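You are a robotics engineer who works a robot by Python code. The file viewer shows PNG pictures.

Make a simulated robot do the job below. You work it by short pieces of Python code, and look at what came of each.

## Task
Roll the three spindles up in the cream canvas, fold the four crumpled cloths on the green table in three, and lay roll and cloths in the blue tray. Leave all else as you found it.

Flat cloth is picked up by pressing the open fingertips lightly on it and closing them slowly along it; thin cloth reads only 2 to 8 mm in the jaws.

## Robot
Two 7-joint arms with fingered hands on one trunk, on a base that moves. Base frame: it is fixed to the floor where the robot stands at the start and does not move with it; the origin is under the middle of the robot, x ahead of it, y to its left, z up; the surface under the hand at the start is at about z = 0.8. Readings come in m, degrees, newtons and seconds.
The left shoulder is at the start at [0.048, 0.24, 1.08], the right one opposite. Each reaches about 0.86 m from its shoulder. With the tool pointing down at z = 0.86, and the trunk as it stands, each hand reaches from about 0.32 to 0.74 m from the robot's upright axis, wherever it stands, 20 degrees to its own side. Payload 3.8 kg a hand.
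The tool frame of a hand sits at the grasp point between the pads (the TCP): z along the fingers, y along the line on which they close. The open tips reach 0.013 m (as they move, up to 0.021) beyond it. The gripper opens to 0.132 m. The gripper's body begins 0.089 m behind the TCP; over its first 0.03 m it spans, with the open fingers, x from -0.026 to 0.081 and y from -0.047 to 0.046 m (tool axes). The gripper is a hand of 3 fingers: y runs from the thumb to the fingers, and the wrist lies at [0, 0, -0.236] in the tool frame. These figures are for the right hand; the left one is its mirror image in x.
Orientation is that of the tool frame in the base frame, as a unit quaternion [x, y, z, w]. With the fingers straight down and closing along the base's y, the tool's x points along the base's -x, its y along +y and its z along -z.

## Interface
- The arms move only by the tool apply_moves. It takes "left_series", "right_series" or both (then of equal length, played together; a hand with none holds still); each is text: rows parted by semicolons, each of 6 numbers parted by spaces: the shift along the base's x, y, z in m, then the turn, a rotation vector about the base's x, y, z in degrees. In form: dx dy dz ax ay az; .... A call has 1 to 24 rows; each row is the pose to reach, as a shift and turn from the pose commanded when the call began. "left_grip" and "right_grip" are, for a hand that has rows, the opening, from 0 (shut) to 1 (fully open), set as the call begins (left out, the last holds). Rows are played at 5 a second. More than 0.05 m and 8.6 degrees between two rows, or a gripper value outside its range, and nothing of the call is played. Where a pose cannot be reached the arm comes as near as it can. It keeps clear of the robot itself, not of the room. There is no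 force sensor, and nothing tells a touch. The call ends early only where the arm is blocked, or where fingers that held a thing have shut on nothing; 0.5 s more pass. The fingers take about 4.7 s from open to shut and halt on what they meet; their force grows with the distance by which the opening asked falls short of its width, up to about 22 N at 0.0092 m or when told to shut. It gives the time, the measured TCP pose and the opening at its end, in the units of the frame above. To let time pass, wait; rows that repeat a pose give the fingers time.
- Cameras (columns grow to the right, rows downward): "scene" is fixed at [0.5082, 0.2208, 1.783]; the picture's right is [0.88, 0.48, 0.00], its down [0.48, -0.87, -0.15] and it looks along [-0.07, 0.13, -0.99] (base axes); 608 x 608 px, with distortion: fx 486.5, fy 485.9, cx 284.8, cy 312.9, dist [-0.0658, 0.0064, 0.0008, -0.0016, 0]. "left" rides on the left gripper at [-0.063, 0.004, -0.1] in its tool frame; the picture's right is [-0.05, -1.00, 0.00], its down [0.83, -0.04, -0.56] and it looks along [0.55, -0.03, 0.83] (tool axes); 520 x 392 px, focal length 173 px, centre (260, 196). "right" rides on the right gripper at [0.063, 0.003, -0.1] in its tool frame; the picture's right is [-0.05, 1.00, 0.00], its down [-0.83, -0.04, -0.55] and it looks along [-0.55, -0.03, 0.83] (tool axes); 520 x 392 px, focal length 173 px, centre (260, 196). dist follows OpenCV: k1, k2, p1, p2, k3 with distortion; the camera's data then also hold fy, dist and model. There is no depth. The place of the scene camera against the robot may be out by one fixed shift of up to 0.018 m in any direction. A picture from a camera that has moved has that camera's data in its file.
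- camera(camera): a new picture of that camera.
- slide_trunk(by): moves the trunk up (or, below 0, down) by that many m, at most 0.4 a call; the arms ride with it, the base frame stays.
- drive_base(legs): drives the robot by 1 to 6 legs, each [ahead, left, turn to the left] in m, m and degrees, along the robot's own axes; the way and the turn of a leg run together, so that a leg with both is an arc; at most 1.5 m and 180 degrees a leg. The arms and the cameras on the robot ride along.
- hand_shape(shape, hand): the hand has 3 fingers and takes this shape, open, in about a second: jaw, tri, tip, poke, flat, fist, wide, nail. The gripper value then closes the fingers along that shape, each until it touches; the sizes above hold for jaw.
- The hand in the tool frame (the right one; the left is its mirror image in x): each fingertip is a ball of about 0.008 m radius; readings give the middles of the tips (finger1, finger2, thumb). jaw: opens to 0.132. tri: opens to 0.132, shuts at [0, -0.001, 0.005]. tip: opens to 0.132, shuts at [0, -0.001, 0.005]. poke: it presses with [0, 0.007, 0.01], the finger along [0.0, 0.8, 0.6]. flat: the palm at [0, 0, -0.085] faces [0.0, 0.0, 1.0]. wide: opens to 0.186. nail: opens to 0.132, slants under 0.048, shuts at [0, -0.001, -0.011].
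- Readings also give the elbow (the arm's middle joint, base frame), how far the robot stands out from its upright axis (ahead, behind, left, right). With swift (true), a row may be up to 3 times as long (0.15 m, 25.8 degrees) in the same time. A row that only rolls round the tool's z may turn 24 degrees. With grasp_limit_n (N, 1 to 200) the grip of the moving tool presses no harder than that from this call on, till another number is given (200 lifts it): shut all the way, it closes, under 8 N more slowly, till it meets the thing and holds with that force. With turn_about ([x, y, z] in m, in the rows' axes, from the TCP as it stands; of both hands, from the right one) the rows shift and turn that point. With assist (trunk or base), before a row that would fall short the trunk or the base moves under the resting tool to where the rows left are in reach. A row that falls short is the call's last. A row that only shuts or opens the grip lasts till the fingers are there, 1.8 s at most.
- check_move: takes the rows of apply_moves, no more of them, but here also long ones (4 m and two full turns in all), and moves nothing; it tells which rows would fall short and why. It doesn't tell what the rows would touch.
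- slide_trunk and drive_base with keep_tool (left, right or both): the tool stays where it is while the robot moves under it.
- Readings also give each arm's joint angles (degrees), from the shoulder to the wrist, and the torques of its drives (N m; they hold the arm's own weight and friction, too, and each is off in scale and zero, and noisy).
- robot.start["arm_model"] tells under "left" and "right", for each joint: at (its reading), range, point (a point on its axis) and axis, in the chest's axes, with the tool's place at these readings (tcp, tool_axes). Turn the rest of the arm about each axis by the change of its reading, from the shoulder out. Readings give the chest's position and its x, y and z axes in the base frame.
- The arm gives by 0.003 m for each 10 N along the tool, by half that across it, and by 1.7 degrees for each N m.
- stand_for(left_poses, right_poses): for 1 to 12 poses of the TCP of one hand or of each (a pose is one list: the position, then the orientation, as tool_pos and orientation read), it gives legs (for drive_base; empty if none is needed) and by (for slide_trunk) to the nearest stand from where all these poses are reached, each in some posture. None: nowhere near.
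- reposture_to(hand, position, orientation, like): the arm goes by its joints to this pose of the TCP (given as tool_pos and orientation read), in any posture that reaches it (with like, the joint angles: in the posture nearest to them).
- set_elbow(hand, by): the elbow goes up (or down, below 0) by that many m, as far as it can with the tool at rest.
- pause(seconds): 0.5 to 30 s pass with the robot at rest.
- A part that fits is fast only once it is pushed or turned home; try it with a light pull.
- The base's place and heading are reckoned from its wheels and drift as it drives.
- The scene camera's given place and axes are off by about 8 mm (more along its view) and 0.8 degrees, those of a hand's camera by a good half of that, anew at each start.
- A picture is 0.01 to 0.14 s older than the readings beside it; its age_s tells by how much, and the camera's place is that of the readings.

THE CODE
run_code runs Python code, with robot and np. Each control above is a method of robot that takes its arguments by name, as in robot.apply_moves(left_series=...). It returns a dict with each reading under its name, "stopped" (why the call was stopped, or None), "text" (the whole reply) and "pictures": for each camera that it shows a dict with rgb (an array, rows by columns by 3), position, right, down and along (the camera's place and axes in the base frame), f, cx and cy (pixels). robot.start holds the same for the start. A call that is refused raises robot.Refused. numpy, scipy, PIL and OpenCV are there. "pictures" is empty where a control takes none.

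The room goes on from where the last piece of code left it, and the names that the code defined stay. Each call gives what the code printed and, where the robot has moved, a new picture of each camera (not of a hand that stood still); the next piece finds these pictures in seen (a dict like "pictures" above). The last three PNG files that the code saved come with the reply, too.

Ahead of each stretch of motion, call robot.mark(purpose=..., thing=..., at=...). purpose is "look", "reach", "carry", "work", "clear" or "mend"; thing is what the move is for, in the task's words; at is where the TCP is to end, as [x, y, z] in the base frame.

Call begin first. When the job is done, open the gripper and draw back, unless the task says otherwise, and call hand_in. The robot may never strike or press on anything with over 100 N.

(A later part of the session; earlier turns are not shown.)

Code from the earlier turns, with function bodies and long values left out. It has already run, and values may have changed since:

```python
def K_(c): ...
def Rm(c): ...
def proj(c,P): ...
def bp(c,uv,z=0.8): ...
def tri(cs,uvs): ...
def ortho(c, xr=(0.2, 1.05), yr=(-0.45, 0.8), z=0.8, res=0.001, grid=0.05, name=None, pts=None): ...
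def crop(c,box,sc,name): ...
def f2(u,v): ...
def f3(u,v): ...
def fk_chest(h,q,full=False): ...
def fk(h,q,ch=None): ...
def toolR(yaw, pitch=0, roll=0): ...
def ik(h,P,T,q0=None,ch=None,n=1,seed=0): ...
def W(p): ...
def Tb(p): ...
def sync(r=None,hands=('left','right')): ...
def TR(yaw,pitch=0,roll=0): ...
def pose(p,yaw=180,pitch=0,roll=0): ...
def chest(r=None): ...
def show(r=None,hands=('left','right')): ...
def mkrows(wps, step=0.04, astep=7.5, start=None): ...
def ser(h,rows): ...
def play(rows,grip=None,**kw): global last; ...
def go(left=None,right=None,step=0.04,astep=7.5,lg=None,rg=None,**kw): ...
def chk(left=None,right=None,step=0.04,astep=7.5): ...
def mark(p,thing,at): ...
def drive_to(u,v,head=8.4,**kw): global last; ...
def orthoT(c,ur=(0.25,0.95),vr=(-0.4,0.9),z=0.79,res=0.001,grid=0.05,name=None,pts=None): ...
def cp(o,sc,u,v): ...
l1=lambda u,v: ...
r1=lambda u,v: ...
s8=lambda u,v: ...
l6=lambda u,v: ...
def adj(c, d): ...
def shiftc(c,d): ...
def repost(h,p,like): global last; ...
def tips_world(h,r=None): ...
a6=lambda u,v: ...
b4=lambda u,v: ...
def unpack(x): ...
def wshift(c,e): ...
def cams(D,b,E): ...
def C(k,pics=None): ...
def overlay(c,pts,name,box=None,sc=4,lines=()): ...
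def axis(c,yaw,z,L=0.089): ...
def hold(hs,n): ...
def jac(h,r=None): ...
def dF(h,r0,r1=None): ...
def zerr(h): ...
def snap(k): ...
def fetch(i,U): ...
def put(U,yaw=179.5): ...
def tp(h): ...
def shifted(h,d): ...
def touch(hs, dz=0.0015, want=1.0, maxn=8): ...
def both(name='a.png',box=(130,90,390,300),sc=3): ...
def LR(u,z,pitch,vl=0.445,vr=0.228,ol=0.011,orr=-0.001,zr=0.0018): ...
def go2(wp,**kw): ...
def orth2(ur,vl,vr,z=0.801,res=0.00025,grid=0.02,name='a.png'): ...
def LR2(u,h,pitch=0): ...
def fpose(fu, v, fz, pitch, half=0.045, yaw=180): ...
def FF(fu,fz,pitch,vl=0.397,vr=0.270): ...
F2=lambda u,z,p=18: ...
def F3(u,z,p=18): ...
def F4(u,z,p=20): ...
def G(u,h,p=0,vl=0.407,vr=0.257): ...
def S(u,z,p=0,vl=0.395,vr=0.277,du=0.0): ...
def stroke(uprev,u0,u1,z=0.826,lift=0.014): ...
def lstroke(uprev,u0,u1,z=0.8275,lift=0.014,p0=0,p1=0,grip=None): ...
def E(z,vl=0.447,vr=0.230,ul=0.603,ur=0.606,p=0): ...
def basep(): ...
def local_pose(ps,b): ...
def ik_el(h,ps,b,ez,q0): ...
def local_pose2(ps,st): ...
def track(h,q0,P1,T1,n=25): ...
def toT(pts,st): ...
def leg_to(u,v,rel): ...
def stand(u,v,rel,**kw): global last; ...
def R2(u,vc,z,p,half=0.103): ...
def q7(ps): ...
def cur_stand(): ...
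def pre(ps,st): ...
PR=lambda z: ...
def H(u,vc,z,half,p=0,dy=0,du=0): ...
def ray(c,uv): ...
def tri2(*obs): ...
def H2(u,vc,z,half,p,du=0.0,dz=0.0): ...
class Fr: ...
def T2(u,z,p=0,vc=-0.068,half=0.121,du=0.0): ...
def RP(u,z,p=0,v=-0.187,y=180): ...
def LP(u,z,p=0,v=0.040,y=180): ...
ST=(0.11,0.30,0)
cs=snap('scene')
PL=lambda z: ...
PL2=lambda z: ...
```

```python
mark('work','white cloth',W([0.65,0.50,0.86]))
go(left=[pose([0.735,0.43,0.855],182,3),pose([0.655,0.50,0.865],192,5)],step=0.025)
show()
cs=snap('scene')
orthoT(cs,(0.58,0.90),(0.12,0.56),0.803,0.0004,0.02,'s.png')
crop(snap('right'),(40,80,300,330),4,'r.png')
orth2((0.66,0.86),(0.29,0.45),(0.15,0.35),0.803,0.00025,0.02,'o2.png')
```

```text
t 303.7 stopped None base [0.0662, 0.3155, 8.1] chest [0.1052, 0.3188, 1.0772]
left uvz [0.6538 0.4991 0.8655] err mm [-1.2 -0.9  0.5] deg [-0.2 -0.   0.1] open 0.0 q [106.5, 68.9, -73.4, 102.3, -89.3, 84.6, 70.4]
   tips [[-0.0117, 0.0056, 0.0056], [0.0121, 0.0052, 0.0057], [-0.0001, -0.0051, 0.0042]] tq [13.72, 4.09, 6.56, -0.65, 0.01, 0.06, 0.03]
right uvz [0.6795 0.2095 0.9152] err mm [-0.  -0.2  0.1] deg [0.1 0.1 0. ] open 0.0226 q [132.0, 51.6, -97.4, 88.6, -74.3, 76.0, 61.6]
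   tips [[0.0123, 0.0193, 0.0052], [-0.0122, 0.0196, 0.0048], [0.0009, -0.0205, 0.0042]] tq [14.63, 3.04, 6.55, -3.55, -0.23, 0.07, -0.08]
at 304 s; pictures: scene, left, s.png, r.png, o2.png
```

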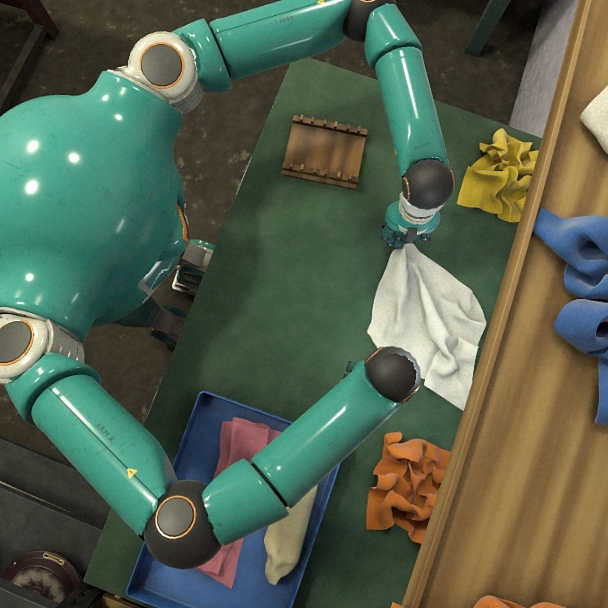

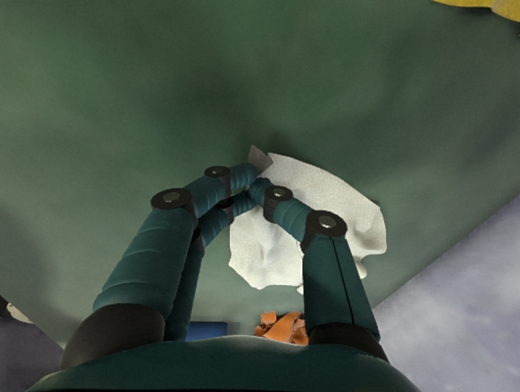

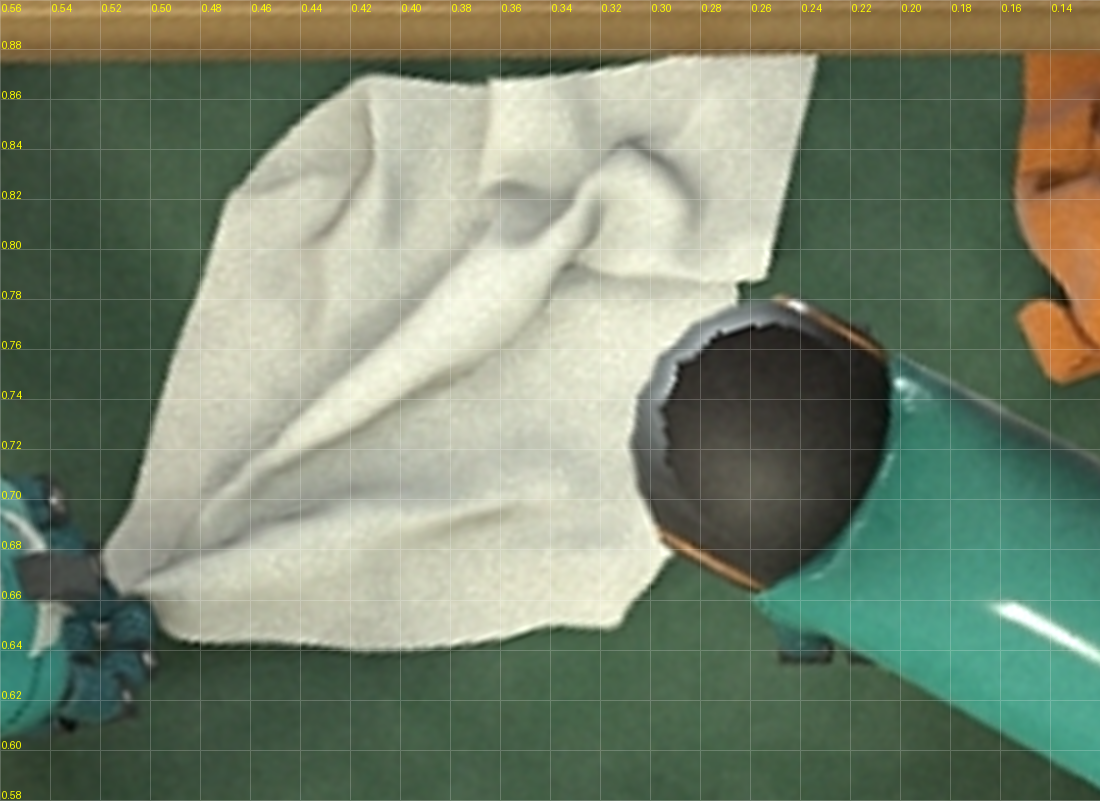

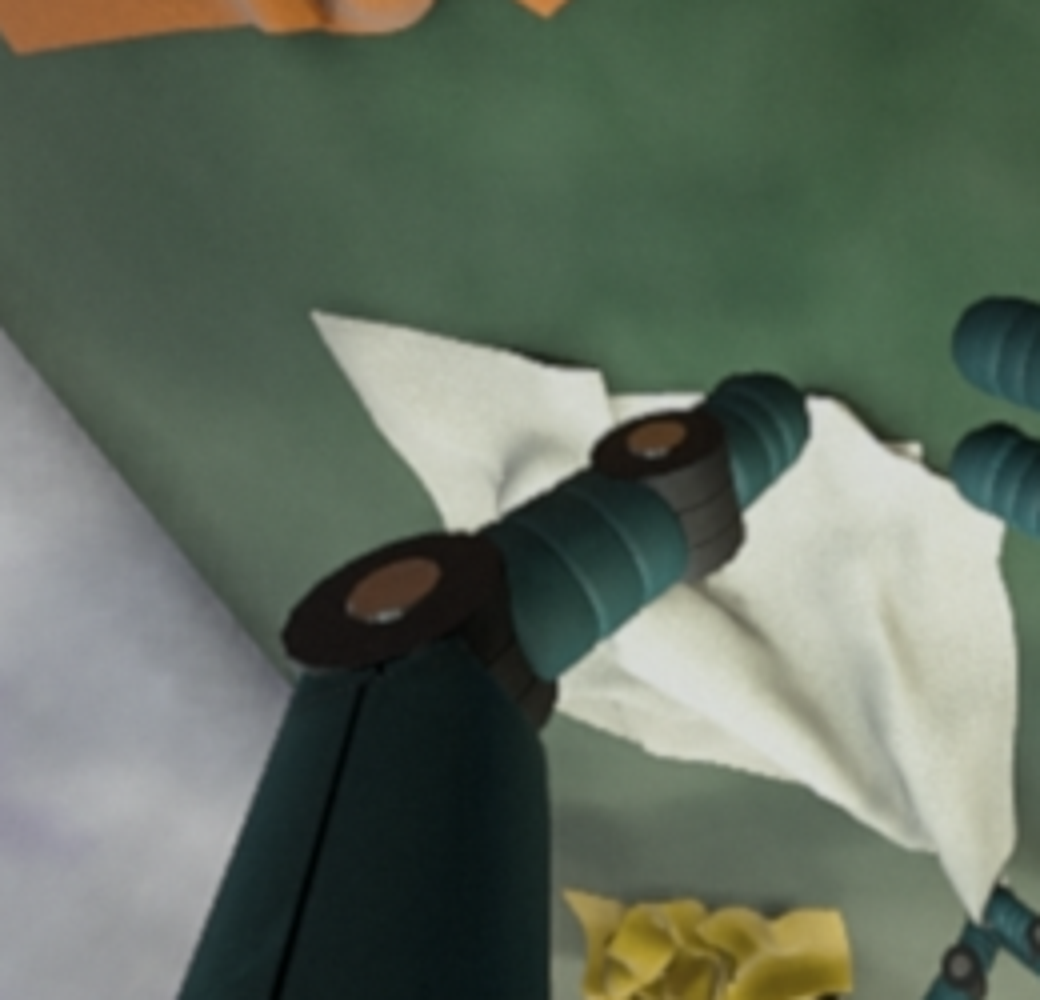

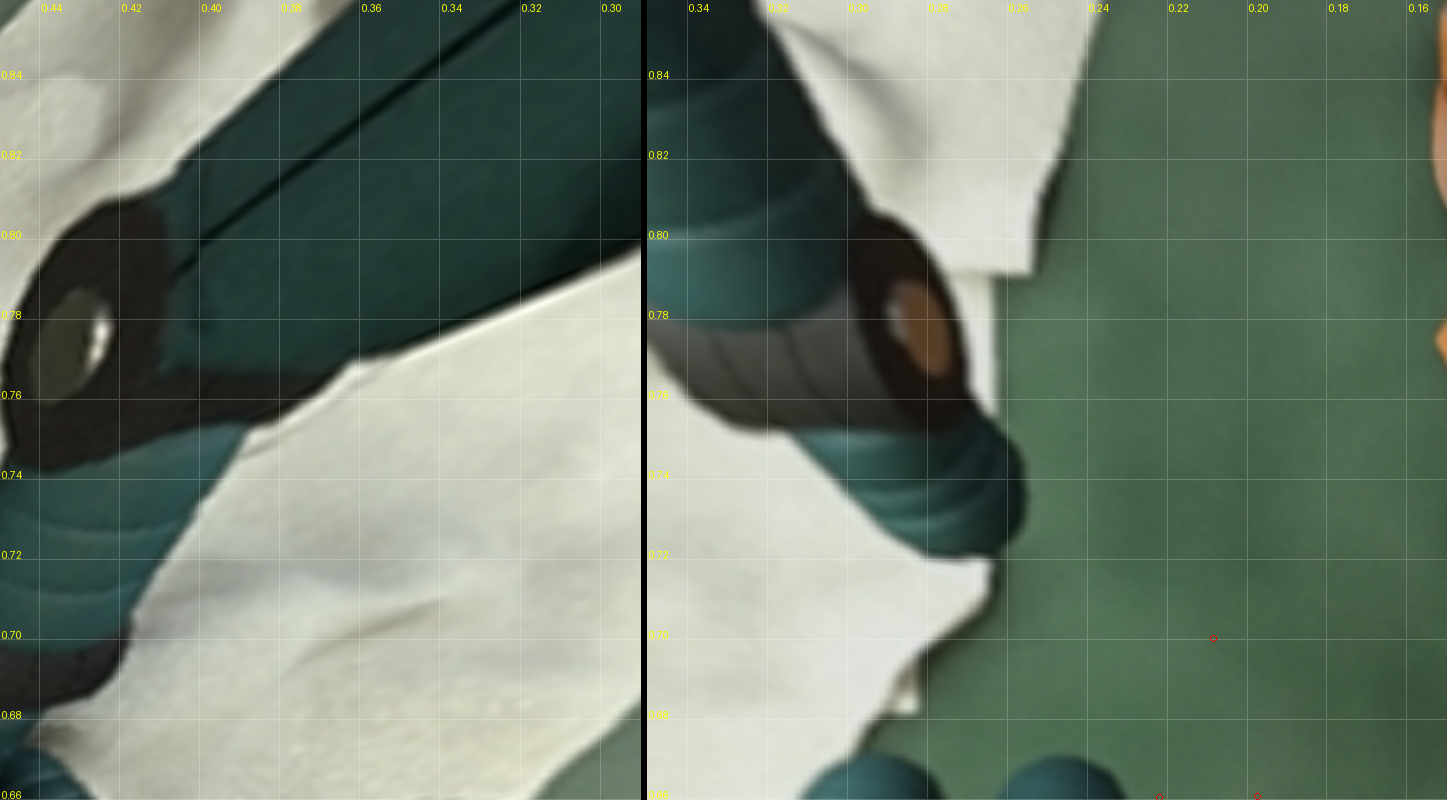

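```python
mark('reach','white cloth',W([0.70,0.273,0.815]))
go(right=[fpose(0.678,0.258,0.865,10,0.0195),fpose(0.685,0.2735,0.83,14,0.0195)],step=0.02)
show()
orth2((0.64,0.74),(0.40,0.50),(0.23,0.33),0.801,0.00014,0.01,'o2.png')
```

```text
t 306.2 stopped None base [0.0662, 0.3155, 8.1] chest [0.1052, 0.3189, 1.0772]
left uvz [0.654  0.499  0.8653] err mm [-1.  -1.   0.3] deg [-0.2 -0.   0.1] open 0.0 q [106.5, 68.8, -73.4, 102.1, -89.2, 84.7, 70.3]
   tips [[-0.0117, 0.0056, 0.0056], [0.0121, 0.0052, 0.0057], [-0.0001, -0.0051, 0.0042]] tq [13.85, 4.84, 6.57, -0.48, -0.07, -0.03, 0.09]
right uvz [0.7016 0.2731 0.8394] err mm [-1.1 -0.4 -0.2] deg [0.1 0.1 0.1] open 0.0226 q [127.1, 40.2, -100.6, 85.7, -87.0, 65.6, 72.3]
   tips [[0.0123, 0.0193, 0.0052], [-0.0122, 0.0196, 0.0048], [0.0009, -0.0205, 0.0042]] tq [15.06, 5.0, 6.73, -2.63, -0.36, 0.0, -0.21]
at 306 s; pictures: scene, right, o2.png
```

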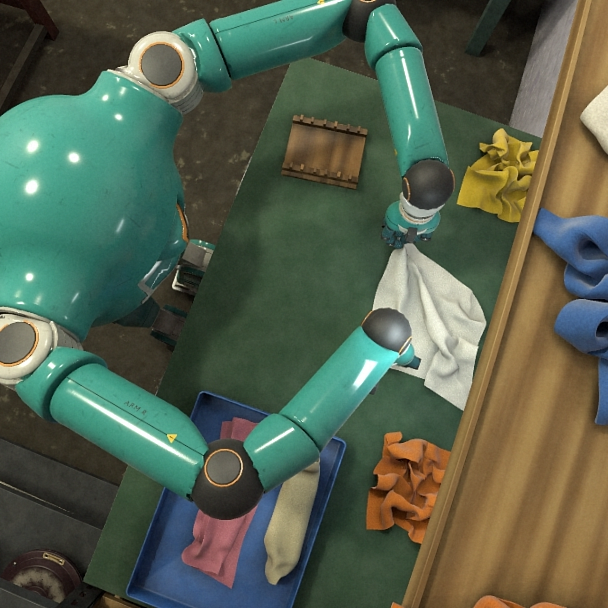

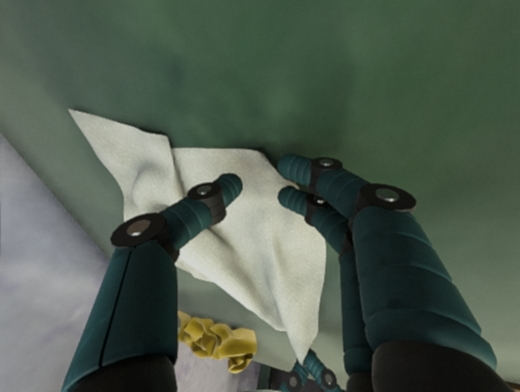

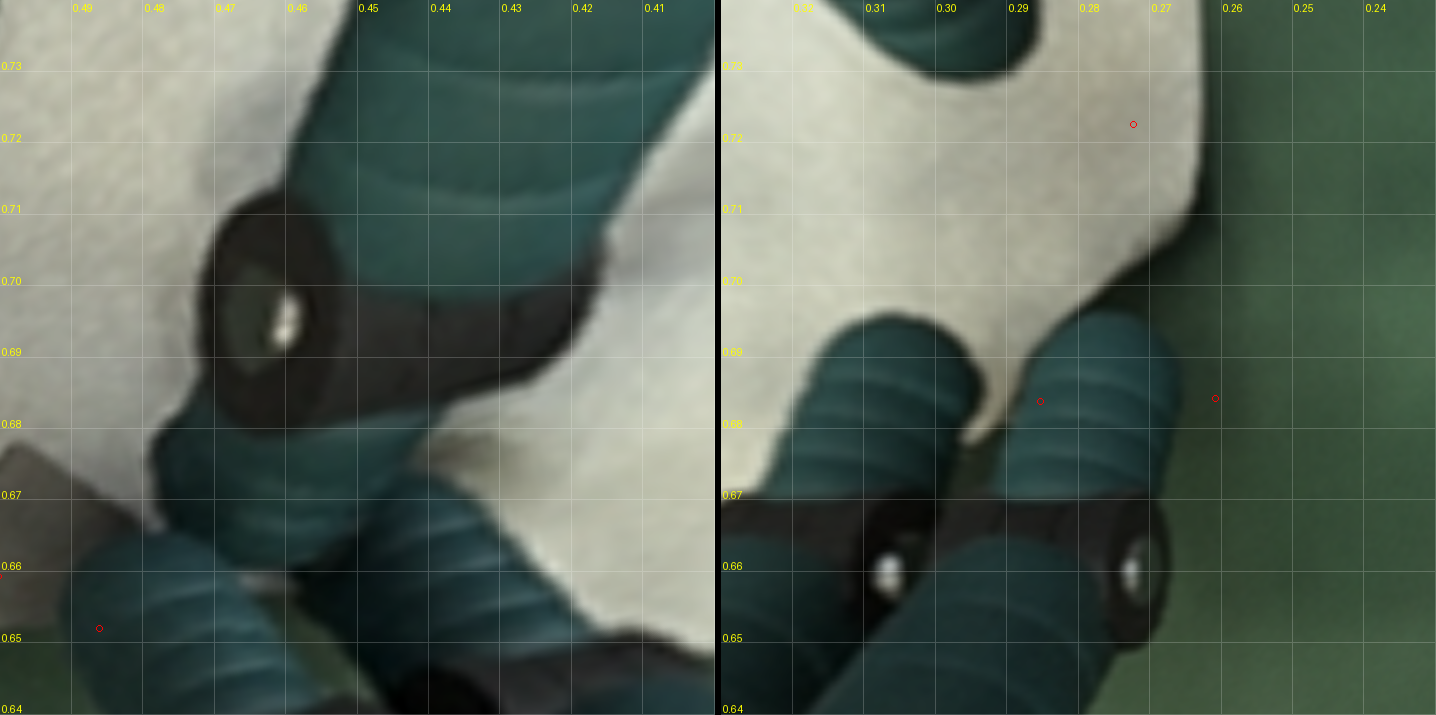

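```python
go(right=[fpose(0.6855,0.2735,0.8088,14,0.0195)],step=0.007)
print(zerr('right'))
mark('work','white cloth',W([0.66,0.545,0.86]))
go(left=[pose([0.668,0.545,0.858],188,5)],step=0.012)
show()
cs=snap('scene')
orthoT(cs,(0.58,0.90),(0.2,0.64),0.803,0.0004,0.02,'s.png')
crop(snap('right'),(120,100,380,380),4,'r.png')
```

```text
1.6310444044265182
t 308.6 stopped None base [0.0662, 0.3155, 8.1] chest [0.1049, 0.3189, 1.0772]
left uvz [0.6671 0.5444 0.8583] err mm [-0.9 -0.6  0.3] deg [ 0.1 -0.2  0. ] open 0.0 q [104.0, 72.9, -73.0, 99.4, -89.4, 83.3, 59.2]
   tips [[-0.0119, 0.0054, 0.0063], [0.0121, 0.0052, 0.0057], [-0.0001, -0.0051, 0.0042]] tq [13.92, 4.83, 6.44, -0.26, -0.19, -0.05, 0.1]
right uvz [0.7019 0.2724 0.8195] err mm [-1.3 -1.1  1.1] deg [0.2 0.1 0.1] open 0.0222 q [125.2, 39.5, -101.3, 85.3, -88.6, 64.0, 72.9]
   tips [[0.0123, 0.0193, 0.0052], [-0.0125, 0.0191, 0.0049], [0.0009, -0.0205, 0.0042]] tq [13.92, 3.9, 5.59, -2.5, -0.35, 0.02, -0.11]
at 309 s; pictures: scene, right, left, s.png, r.png
```

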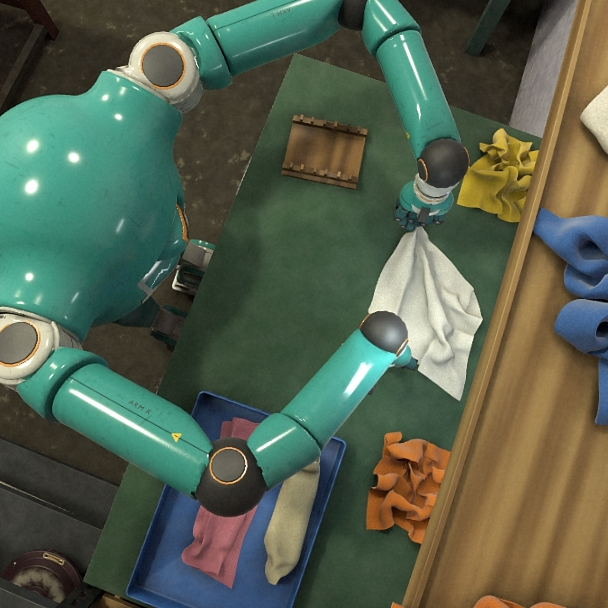

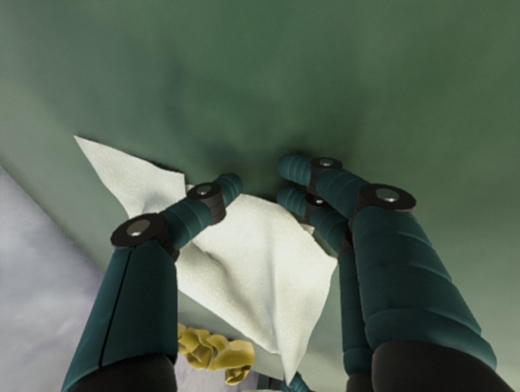

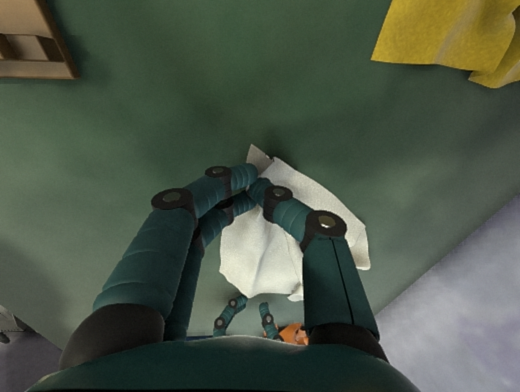

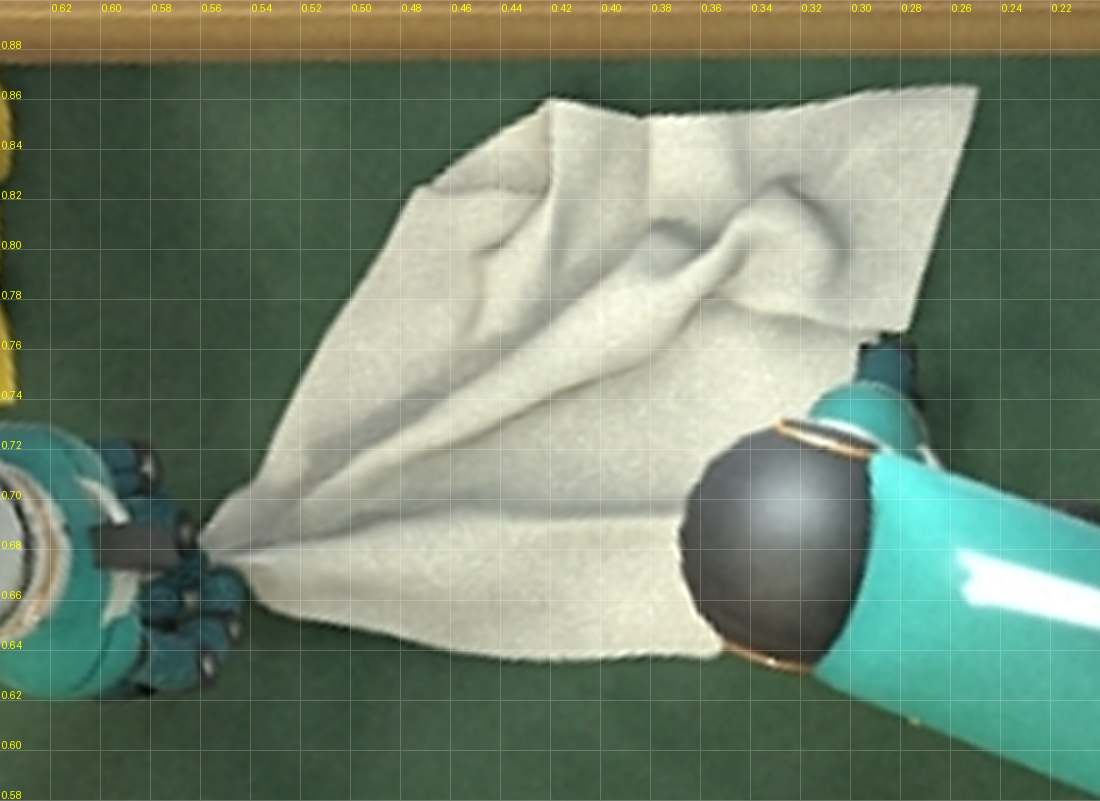

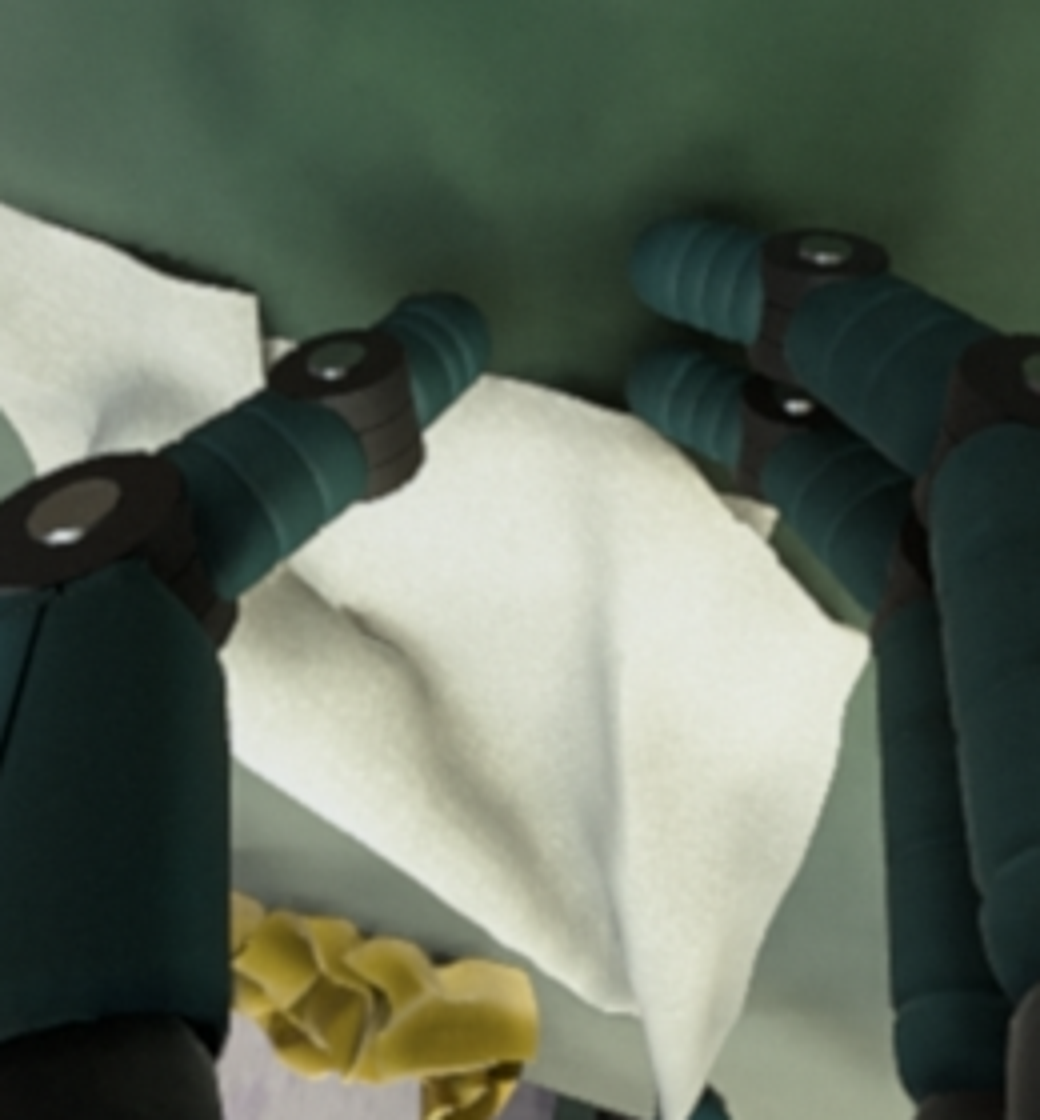

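```python
show()
```

```text
t 308.6 stopped None base [0.0662, 0.3155, 8.1] chest [0.1049, 0.3189, 1.0772]
left uvz [0.6671 0.5444 0.8583] err mm [-0.9 -0.6  0.3] deg [ 0.1 -0.2  0. ] open 0.0 q [104.0, 72.9, -73.0, 99.4, -89.4, 83.3, 59.2]
   tips [[-0.0119, 0.0054, 0.0063], [0.0121, 0.0052, 0.0057], [-0.0001, -0.0051, 0.0042]] tq [13.92, 4.83, 6.44, -0.26, -0.19, -0.05, 0.1]
right uvz [0.7019 0.2724 0.8195] err mm [-1.3 -1.1  1.1] deg [0.2 0.1 0.1] open 0.0222 q [125.2, 39.5, -101.3, 85.3, -88.6, 64.0, 72.9]
   tips [[0.0123, 0.0193, 0.0052], [-0.0125, 0.0191, 0.0049], [0.0009, -0.0205, 0.0042]] tq [13.92, 3.9, 5.59, -2.5, -0.35, 0.02, -0.11]
at 309 s; pictures: none, as the robot has not moved
```

```python
import inspect
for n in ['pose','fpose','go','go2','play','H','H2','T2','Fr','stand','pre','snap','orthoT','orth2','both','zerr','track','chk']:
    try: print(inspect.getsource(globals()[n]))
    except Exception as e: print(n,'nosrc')
cs=snap('scene'); 
orthoT(cs,(0.3,1.0),(-0.35,0.95),z=0.80,res=0.001,grid=0.05,name='a.png')
both('b.png',(0,0,520,392),2)
```

```text
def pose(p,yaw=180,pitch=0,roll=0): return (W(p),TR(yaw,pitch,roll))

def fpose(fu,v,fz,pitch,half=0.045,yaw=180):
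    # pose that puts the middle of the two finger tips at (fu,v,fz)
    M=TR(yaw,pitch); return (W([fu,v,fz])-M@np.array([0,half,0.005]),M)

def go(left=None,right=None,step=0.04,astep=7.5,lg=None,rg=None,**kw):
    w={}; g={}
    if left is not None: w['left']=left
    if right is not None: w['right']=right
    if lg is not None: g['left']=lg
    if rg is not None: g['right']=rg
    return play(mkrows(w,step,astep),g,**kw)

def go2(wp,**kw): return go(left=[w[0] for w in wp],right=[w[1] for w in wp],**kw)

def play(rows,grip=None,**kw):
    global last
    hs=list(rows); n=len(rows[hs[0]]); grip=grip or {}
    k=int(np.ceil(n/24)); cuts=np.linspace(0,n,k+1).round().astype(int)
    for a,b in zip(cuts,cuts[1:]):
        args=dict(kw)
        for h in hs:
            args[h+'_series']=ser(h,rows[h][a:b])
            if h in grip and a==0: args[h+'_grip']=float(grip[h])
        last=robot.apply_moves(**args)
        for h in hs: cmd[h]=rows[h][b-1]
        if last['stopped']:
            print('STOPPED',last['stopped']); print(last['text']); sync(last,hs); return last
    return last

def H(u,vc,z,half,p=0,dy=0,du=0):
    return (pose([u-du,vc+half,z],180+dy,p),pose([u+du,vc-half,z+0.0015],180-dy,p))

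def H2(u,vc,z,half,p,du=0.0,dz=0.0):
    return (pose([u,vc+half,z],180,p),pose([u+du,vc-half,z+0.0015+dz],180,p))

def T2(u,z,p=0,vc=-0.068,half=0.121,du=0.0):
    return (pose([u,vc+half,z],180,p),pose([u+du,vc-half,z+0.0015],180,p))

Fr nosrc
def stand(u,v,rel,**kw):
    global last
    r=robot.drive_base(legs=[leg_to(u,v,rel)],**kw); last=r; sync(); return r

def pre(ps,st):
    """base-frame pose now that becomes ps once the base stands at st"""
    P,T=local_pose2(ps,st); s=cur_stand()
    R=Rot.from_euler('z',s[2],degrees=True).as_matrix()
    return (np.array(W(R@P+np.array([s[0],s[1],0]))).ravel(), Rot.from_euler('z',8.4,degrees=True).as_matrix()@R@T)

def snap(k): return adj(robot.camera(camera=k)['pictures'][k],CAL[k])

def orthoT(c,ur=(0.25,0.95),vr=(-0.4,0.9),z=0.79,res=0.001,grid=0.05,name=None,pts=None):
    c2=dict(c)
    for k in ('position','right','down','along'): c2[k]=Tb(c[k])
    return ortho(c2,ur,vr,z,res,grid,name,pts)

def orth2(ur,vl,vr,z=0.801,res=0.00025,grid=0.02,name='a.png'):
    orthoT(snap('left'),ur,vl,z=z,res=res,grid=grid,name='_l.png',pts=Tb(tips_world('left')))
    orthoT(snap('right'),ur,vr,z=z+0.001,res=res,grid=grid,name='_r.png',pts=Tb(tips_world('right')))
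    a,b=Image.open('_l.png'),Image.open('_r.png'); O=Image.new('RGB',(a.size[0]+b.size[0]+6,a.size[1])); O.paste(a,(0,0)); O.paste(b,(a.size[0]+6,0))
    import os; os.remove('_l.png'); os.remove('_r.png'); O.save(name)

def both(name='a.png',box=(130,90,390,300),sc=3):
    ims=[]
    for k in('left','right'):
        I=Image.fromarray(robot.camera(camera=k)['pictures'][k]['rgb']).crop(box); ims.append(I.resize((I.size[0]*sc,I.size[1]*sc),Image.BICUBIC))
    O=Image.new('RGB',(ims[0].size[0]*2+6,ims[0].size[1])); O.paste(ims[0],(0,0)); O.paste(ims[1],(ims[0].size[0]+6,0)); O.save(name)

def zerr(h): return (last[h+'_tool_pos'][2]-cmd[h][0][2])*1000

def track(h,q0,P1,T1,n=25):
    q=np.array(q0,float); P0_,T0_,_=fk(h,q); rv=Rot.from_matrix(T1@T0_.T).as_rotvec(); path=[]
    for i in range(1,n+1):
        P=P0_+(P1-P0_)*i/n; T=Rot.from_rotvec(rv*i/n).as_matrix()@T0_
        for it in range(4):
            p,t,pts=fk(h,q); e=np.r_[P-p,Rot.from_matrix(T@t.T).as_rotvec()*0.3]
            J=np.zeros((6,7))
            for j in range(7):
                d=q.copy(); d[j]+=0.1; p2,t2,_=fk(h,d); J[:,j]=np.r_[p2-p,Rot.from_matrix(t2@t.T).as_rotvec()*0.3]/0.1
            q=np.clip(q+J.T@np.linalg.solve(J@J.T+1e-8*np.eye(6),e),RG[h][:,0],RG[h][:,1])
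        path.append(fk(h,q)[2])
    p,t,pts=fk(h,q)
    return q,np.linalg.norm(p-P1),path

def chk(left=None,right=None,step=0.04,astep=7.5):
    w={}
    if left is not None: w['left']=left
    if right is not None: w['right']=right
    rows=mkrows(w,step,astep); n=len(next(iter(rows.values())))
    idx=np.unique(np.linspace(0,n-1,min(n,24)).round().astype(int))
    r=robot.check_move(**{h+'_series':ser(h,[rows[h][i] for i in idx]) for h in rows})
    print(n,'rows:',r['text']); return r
at 309 s; pictures: a.png
```

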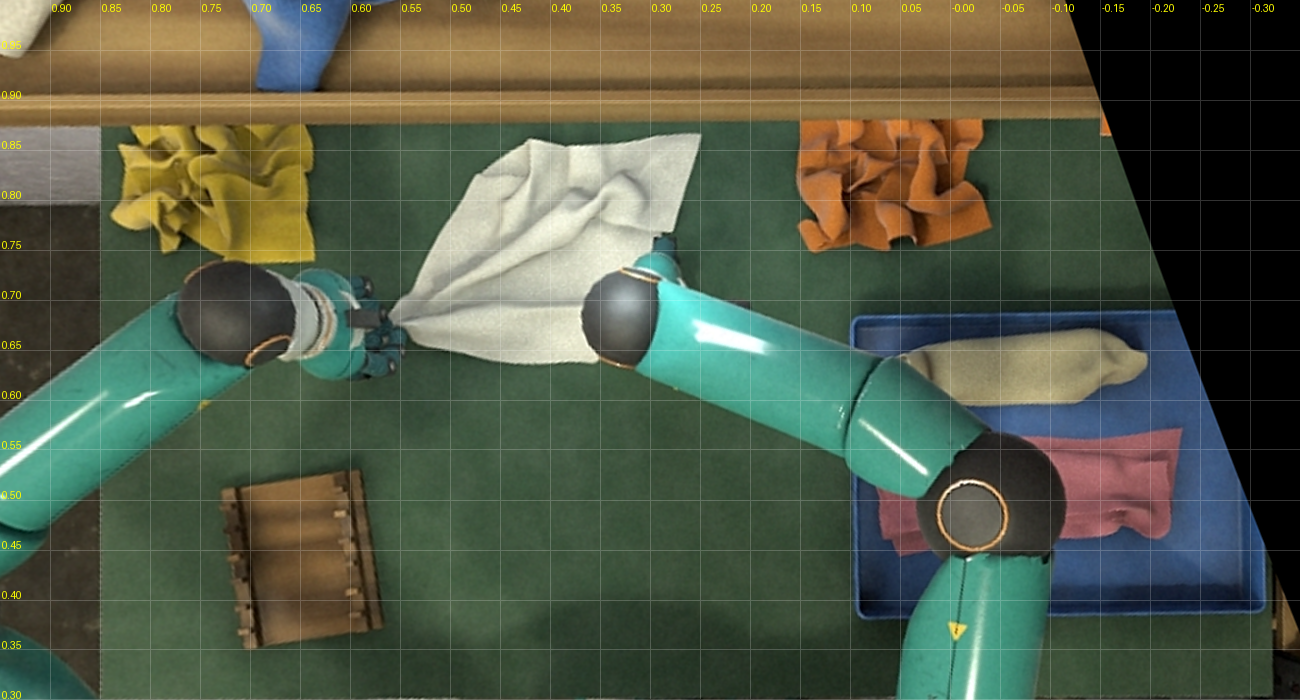

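```python
both('c.png',(0,0,520,392),2)
import os; print(os.getcwd(), sorted(os.listdir('.'))[:60])
```

```text
/workdir/runs/start0 ['.link', '.mark', '.new', '.shown', 'a.png', 'b.png', 'b0.png', 'c.png', 'fl.png', 'fr.png', 'fs.png', 'l.png', 'l2.png', 'left.png', 'now.json', 'o.png', 'o1.png', 'o2.png', 'p.png', 'pics', 'printed.txt', 'r.png', 'rack.png', 'rackL.png', 'right.png', 's.png', 's0.png', 'scene_big.png']
at 309 s; pictures: none, as the robot has not moved
```

View /workdir/runs/start0/c.png

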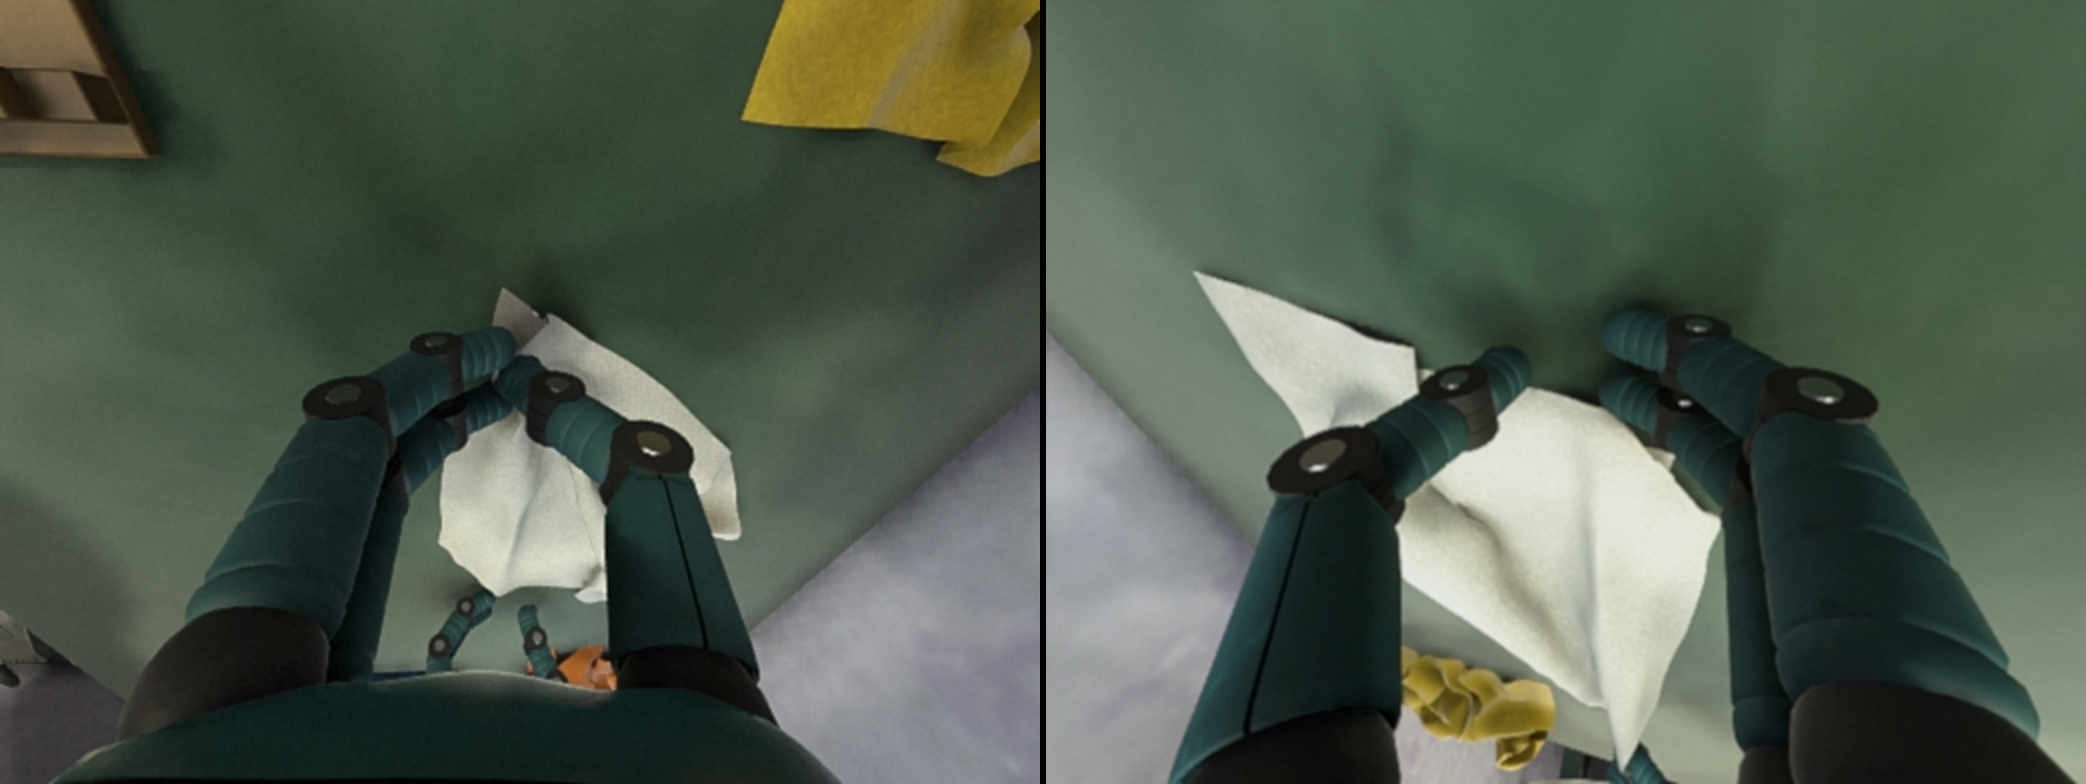

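```python
Lw=[pose([0.645,0.47,0.95],186,12),pose([0.615,0.40,1.05],184,20)]
Rw=[pose([0.69,0.25,0.85],180,10),pose([0.64,0.215,0.875],180,5)]
chk(left=Lw,right=Rw)
mark('work','white cloth',W([0.615,0.40,1.05]))
go(left=Lw,right=Rw,step=0.03); show()
orthoT(snap('scene'),(0.45,0.95),(0.1,0.7),z=0.80,res=0.0006,grid=0.05,name='a.png')
```

```text
7 rows: every row is in reach
left fingertips at the last pose, as now bent (base frame): [[0.544, 0.496, 1.043], [0.549, 0.472, 1.043], [0.555, 0.486, 1.048]]
right fingertips at the last pose, as now bent (base frame): [[0.584, 0.291, 0.868], [0.581, 0.314, 0.868], [0.621, 0.308, 0.873]]
t 310.9 stopped None base [0.0662, 0.3155, 8.1] chest [0.1045, 0.3188, 1.0807]
left uvz [0.6138 0.3986 1.0503] err mm [-1.2 -1.4  0.3] deg [ 0.3  0.2 -0.1] open 0.0 q [127.2, 61.5, -65.7, 110.2, -85.8, 98.3, 82.2]
   tips [[-0.0119, 0.0054, 0.0063], [0.0121, 0.0052, 0.0057], [-0.0001, -0.0051, 0.0042]] tq [12.85, 3.07, 6.04, -1.99, -0.27, -0.11, -0.01]
right uvz [0.639  0.2144 0.8746] err mm [-1.  -0.6 -0.4] deg [0.  0.  0.1] open 0.0229 q [128.9, 52.8, -98.6, 98.6, -78.3, 71.6, 69.4]
   tips [[0.0123, 0.0193, 0.0052], [-0.0119, 0.02, 0.0046], [0.0009, -0.0205, 0.0042]] tq [14.08, 3.84, 6.75, -2.56, -0.23, 0.2, -0.14]
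at 311 s; pictures: scene, right, left, a.png
```

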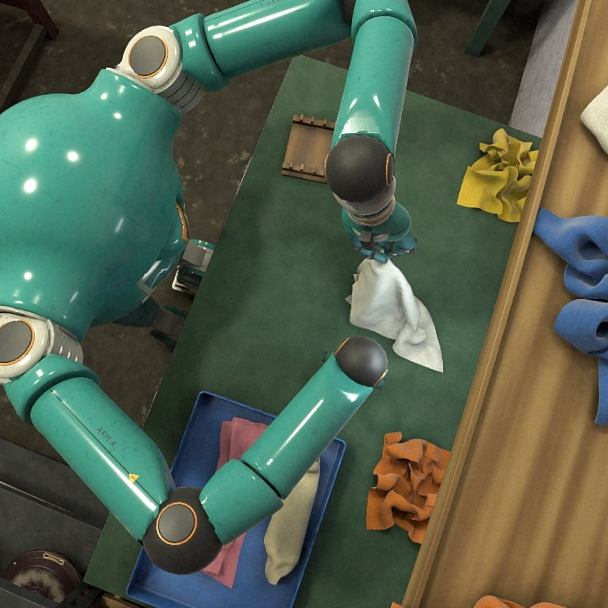

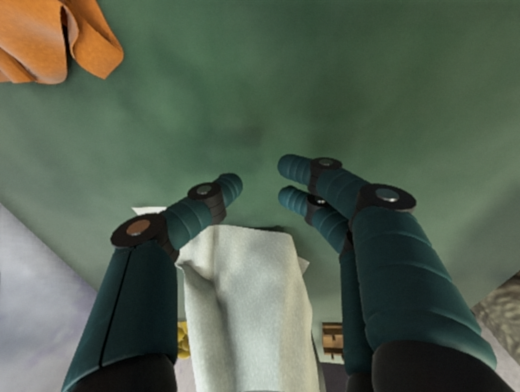

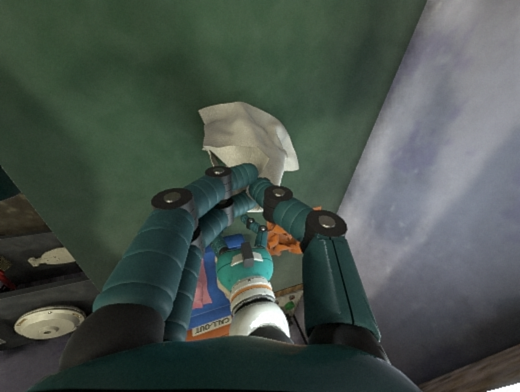

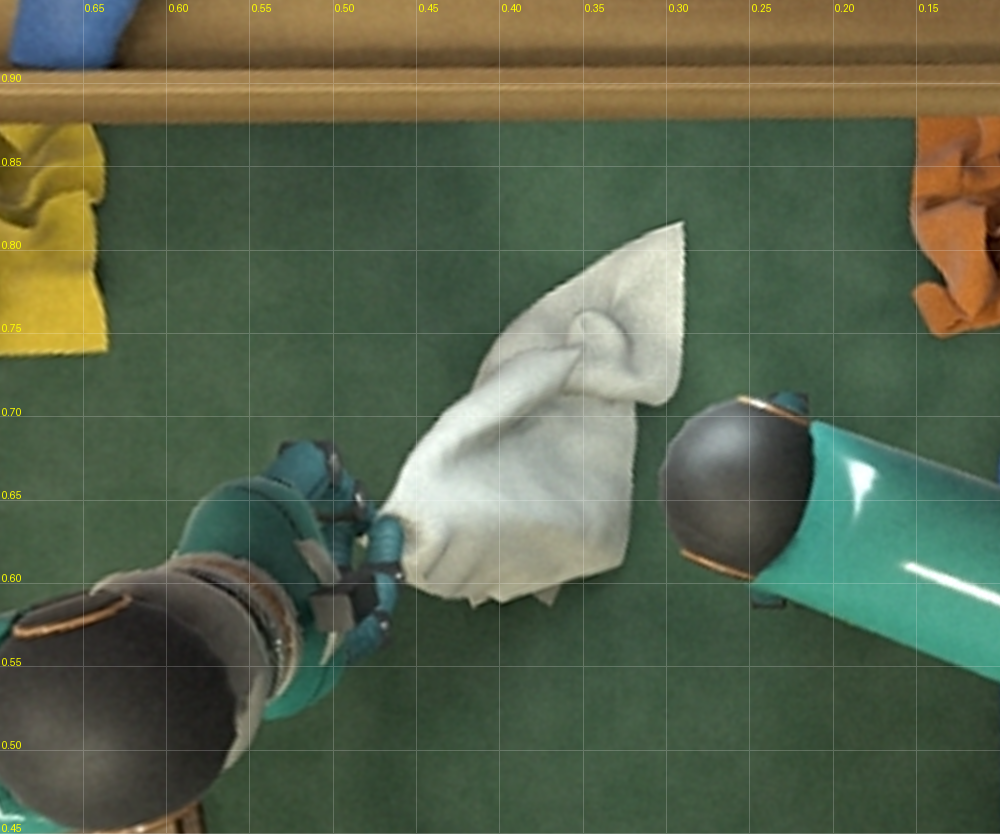

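```python
cr=snap('right'); cl=snap('left'); cs=snap('scene')
crop(cr,(120,190,360,392),4,'a.png'); crop(cl,(180,80,320,230),6,'b.png'); crop(cs,(330,240,460,385),6,'c.png')
```

```text
at 313 s; pictures: a.png, b.png, c.png
```

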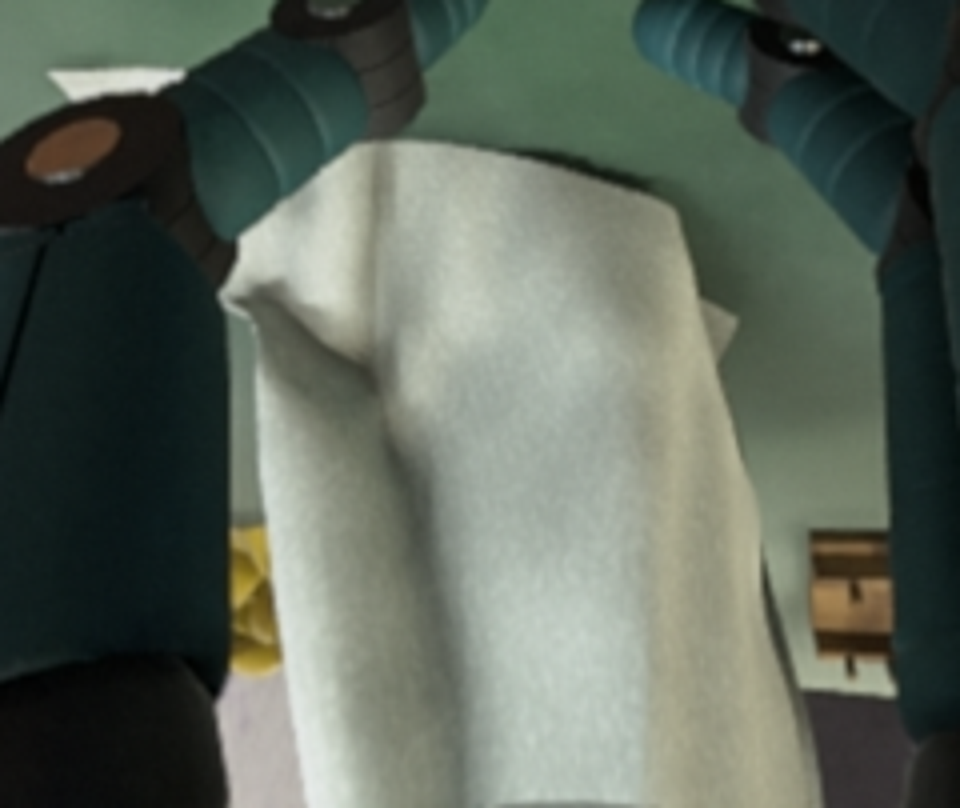

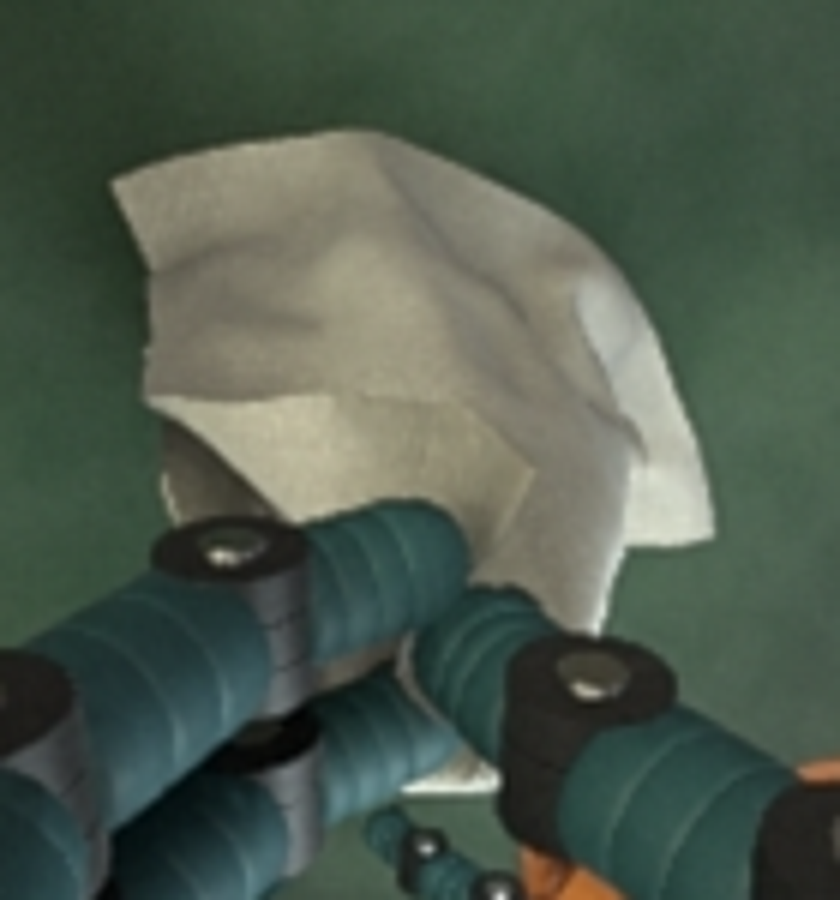

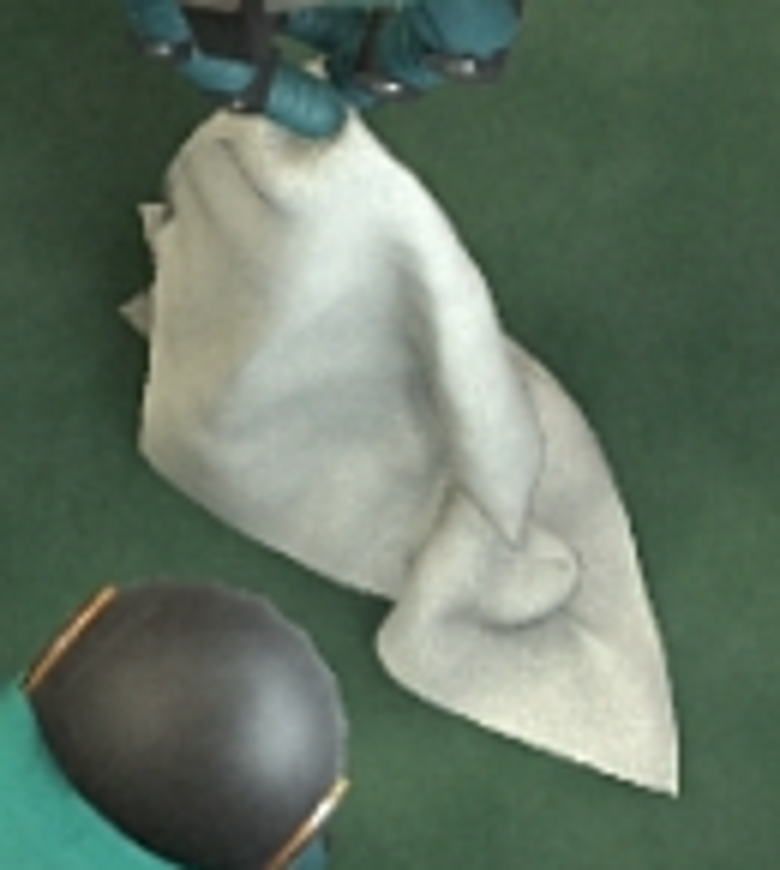

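```python
print('NR?',tri2((cr,(304.2,269.5)),(cs,(350.3,291.7))))
print('FL?',tri2((cl,(198.7,110.5)),(cs,(353.3,274.2))))
print('fold',tri2((cr,(289.5,242.5)),(cs,(353.8,315.3))))
print('FR',tri2((cr,(132,208)),(cs,(443,372.7))))
```

```text
NR? (array([0.5914, 0.3736, 0.8259]), np.float64(0.0002))
FL? (array([0.5891, 0.4121, 0.8137]), np.float64(0.0032))
fold (array([0.6131, 0.3336, 0.8154]), np.float64(0.0008))
FR (array([0.8174, 0.2894, 0.805 ]), np.float64(0.0001))
at 313 s; pictures: none, as the robot has not moved
```

```python
Lw=[pose([0.640,0.418,1.022],184,21),pose([0.675,0.447,0.99],182,22),pose([0.705,0.48,0.955],180,22)]
chk(left=Lw)
mark('work','white cloth',W([0.705,0.48,0.955]))
go(left=Lw,step=0.02); show()
cr=snap('right'); cl=snap('left'); cs=snap('scene')
orthoT(cs,(0.5,0.9),(0.2,0.65),z=0.803,res=0.0005,grid=0.05,name='a.png'); crop(cr,(120,190,360,392),4,'b.png')
```

```text
4 rows: every row is in reach
left fingertips at the last pose, as now bent (base frame): [[0.623, 0.589, 0.948], [0.626, 0.565, 0.948], [0.633, 0.578, 0.953]]
t 315.6 stopped None base [0.0662, 0.3155, 8.1] chest [0.1052, 0.3186, 1.0775]
left uvz [0.7047 0.4793 0.9549] err mm [-0.3 -0.7 -0.1] deg [ 0.2 -0.3  0.3] open 0.0 q [115.1, 69.0, -71.8, 104.1, -98.0, 83.7, 63.0]
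   tips [[-0.0119, 0.0054, 0.0063], [0.0121, 0.0052, 0.0057], [-0.0001, -0.0051, 0.0042]] tq [14.47, 3.58, 6.68, -0.59, -0.42, -0.11, 0.1]
right uvz [0.6389 0.214  0.8746] err mm [-1.1 -1.  -0.4] deg [0.  0.  0.1] open 0.0229 q [129.4, 53.1, -98.4, 98.8, -78.1, 72.0, 69.4]
   tips [[0.0123, 0.0193, 0.0052], [-0.0119, 0.02, 0.0046], [0.0009, -0.0205, 0.0042]] tq [13.98, 2.85, 6.62, -2.83, -0.21, 0.04, -0.08]
at 316 s; pictures: scene, left, a.png, b.png
```

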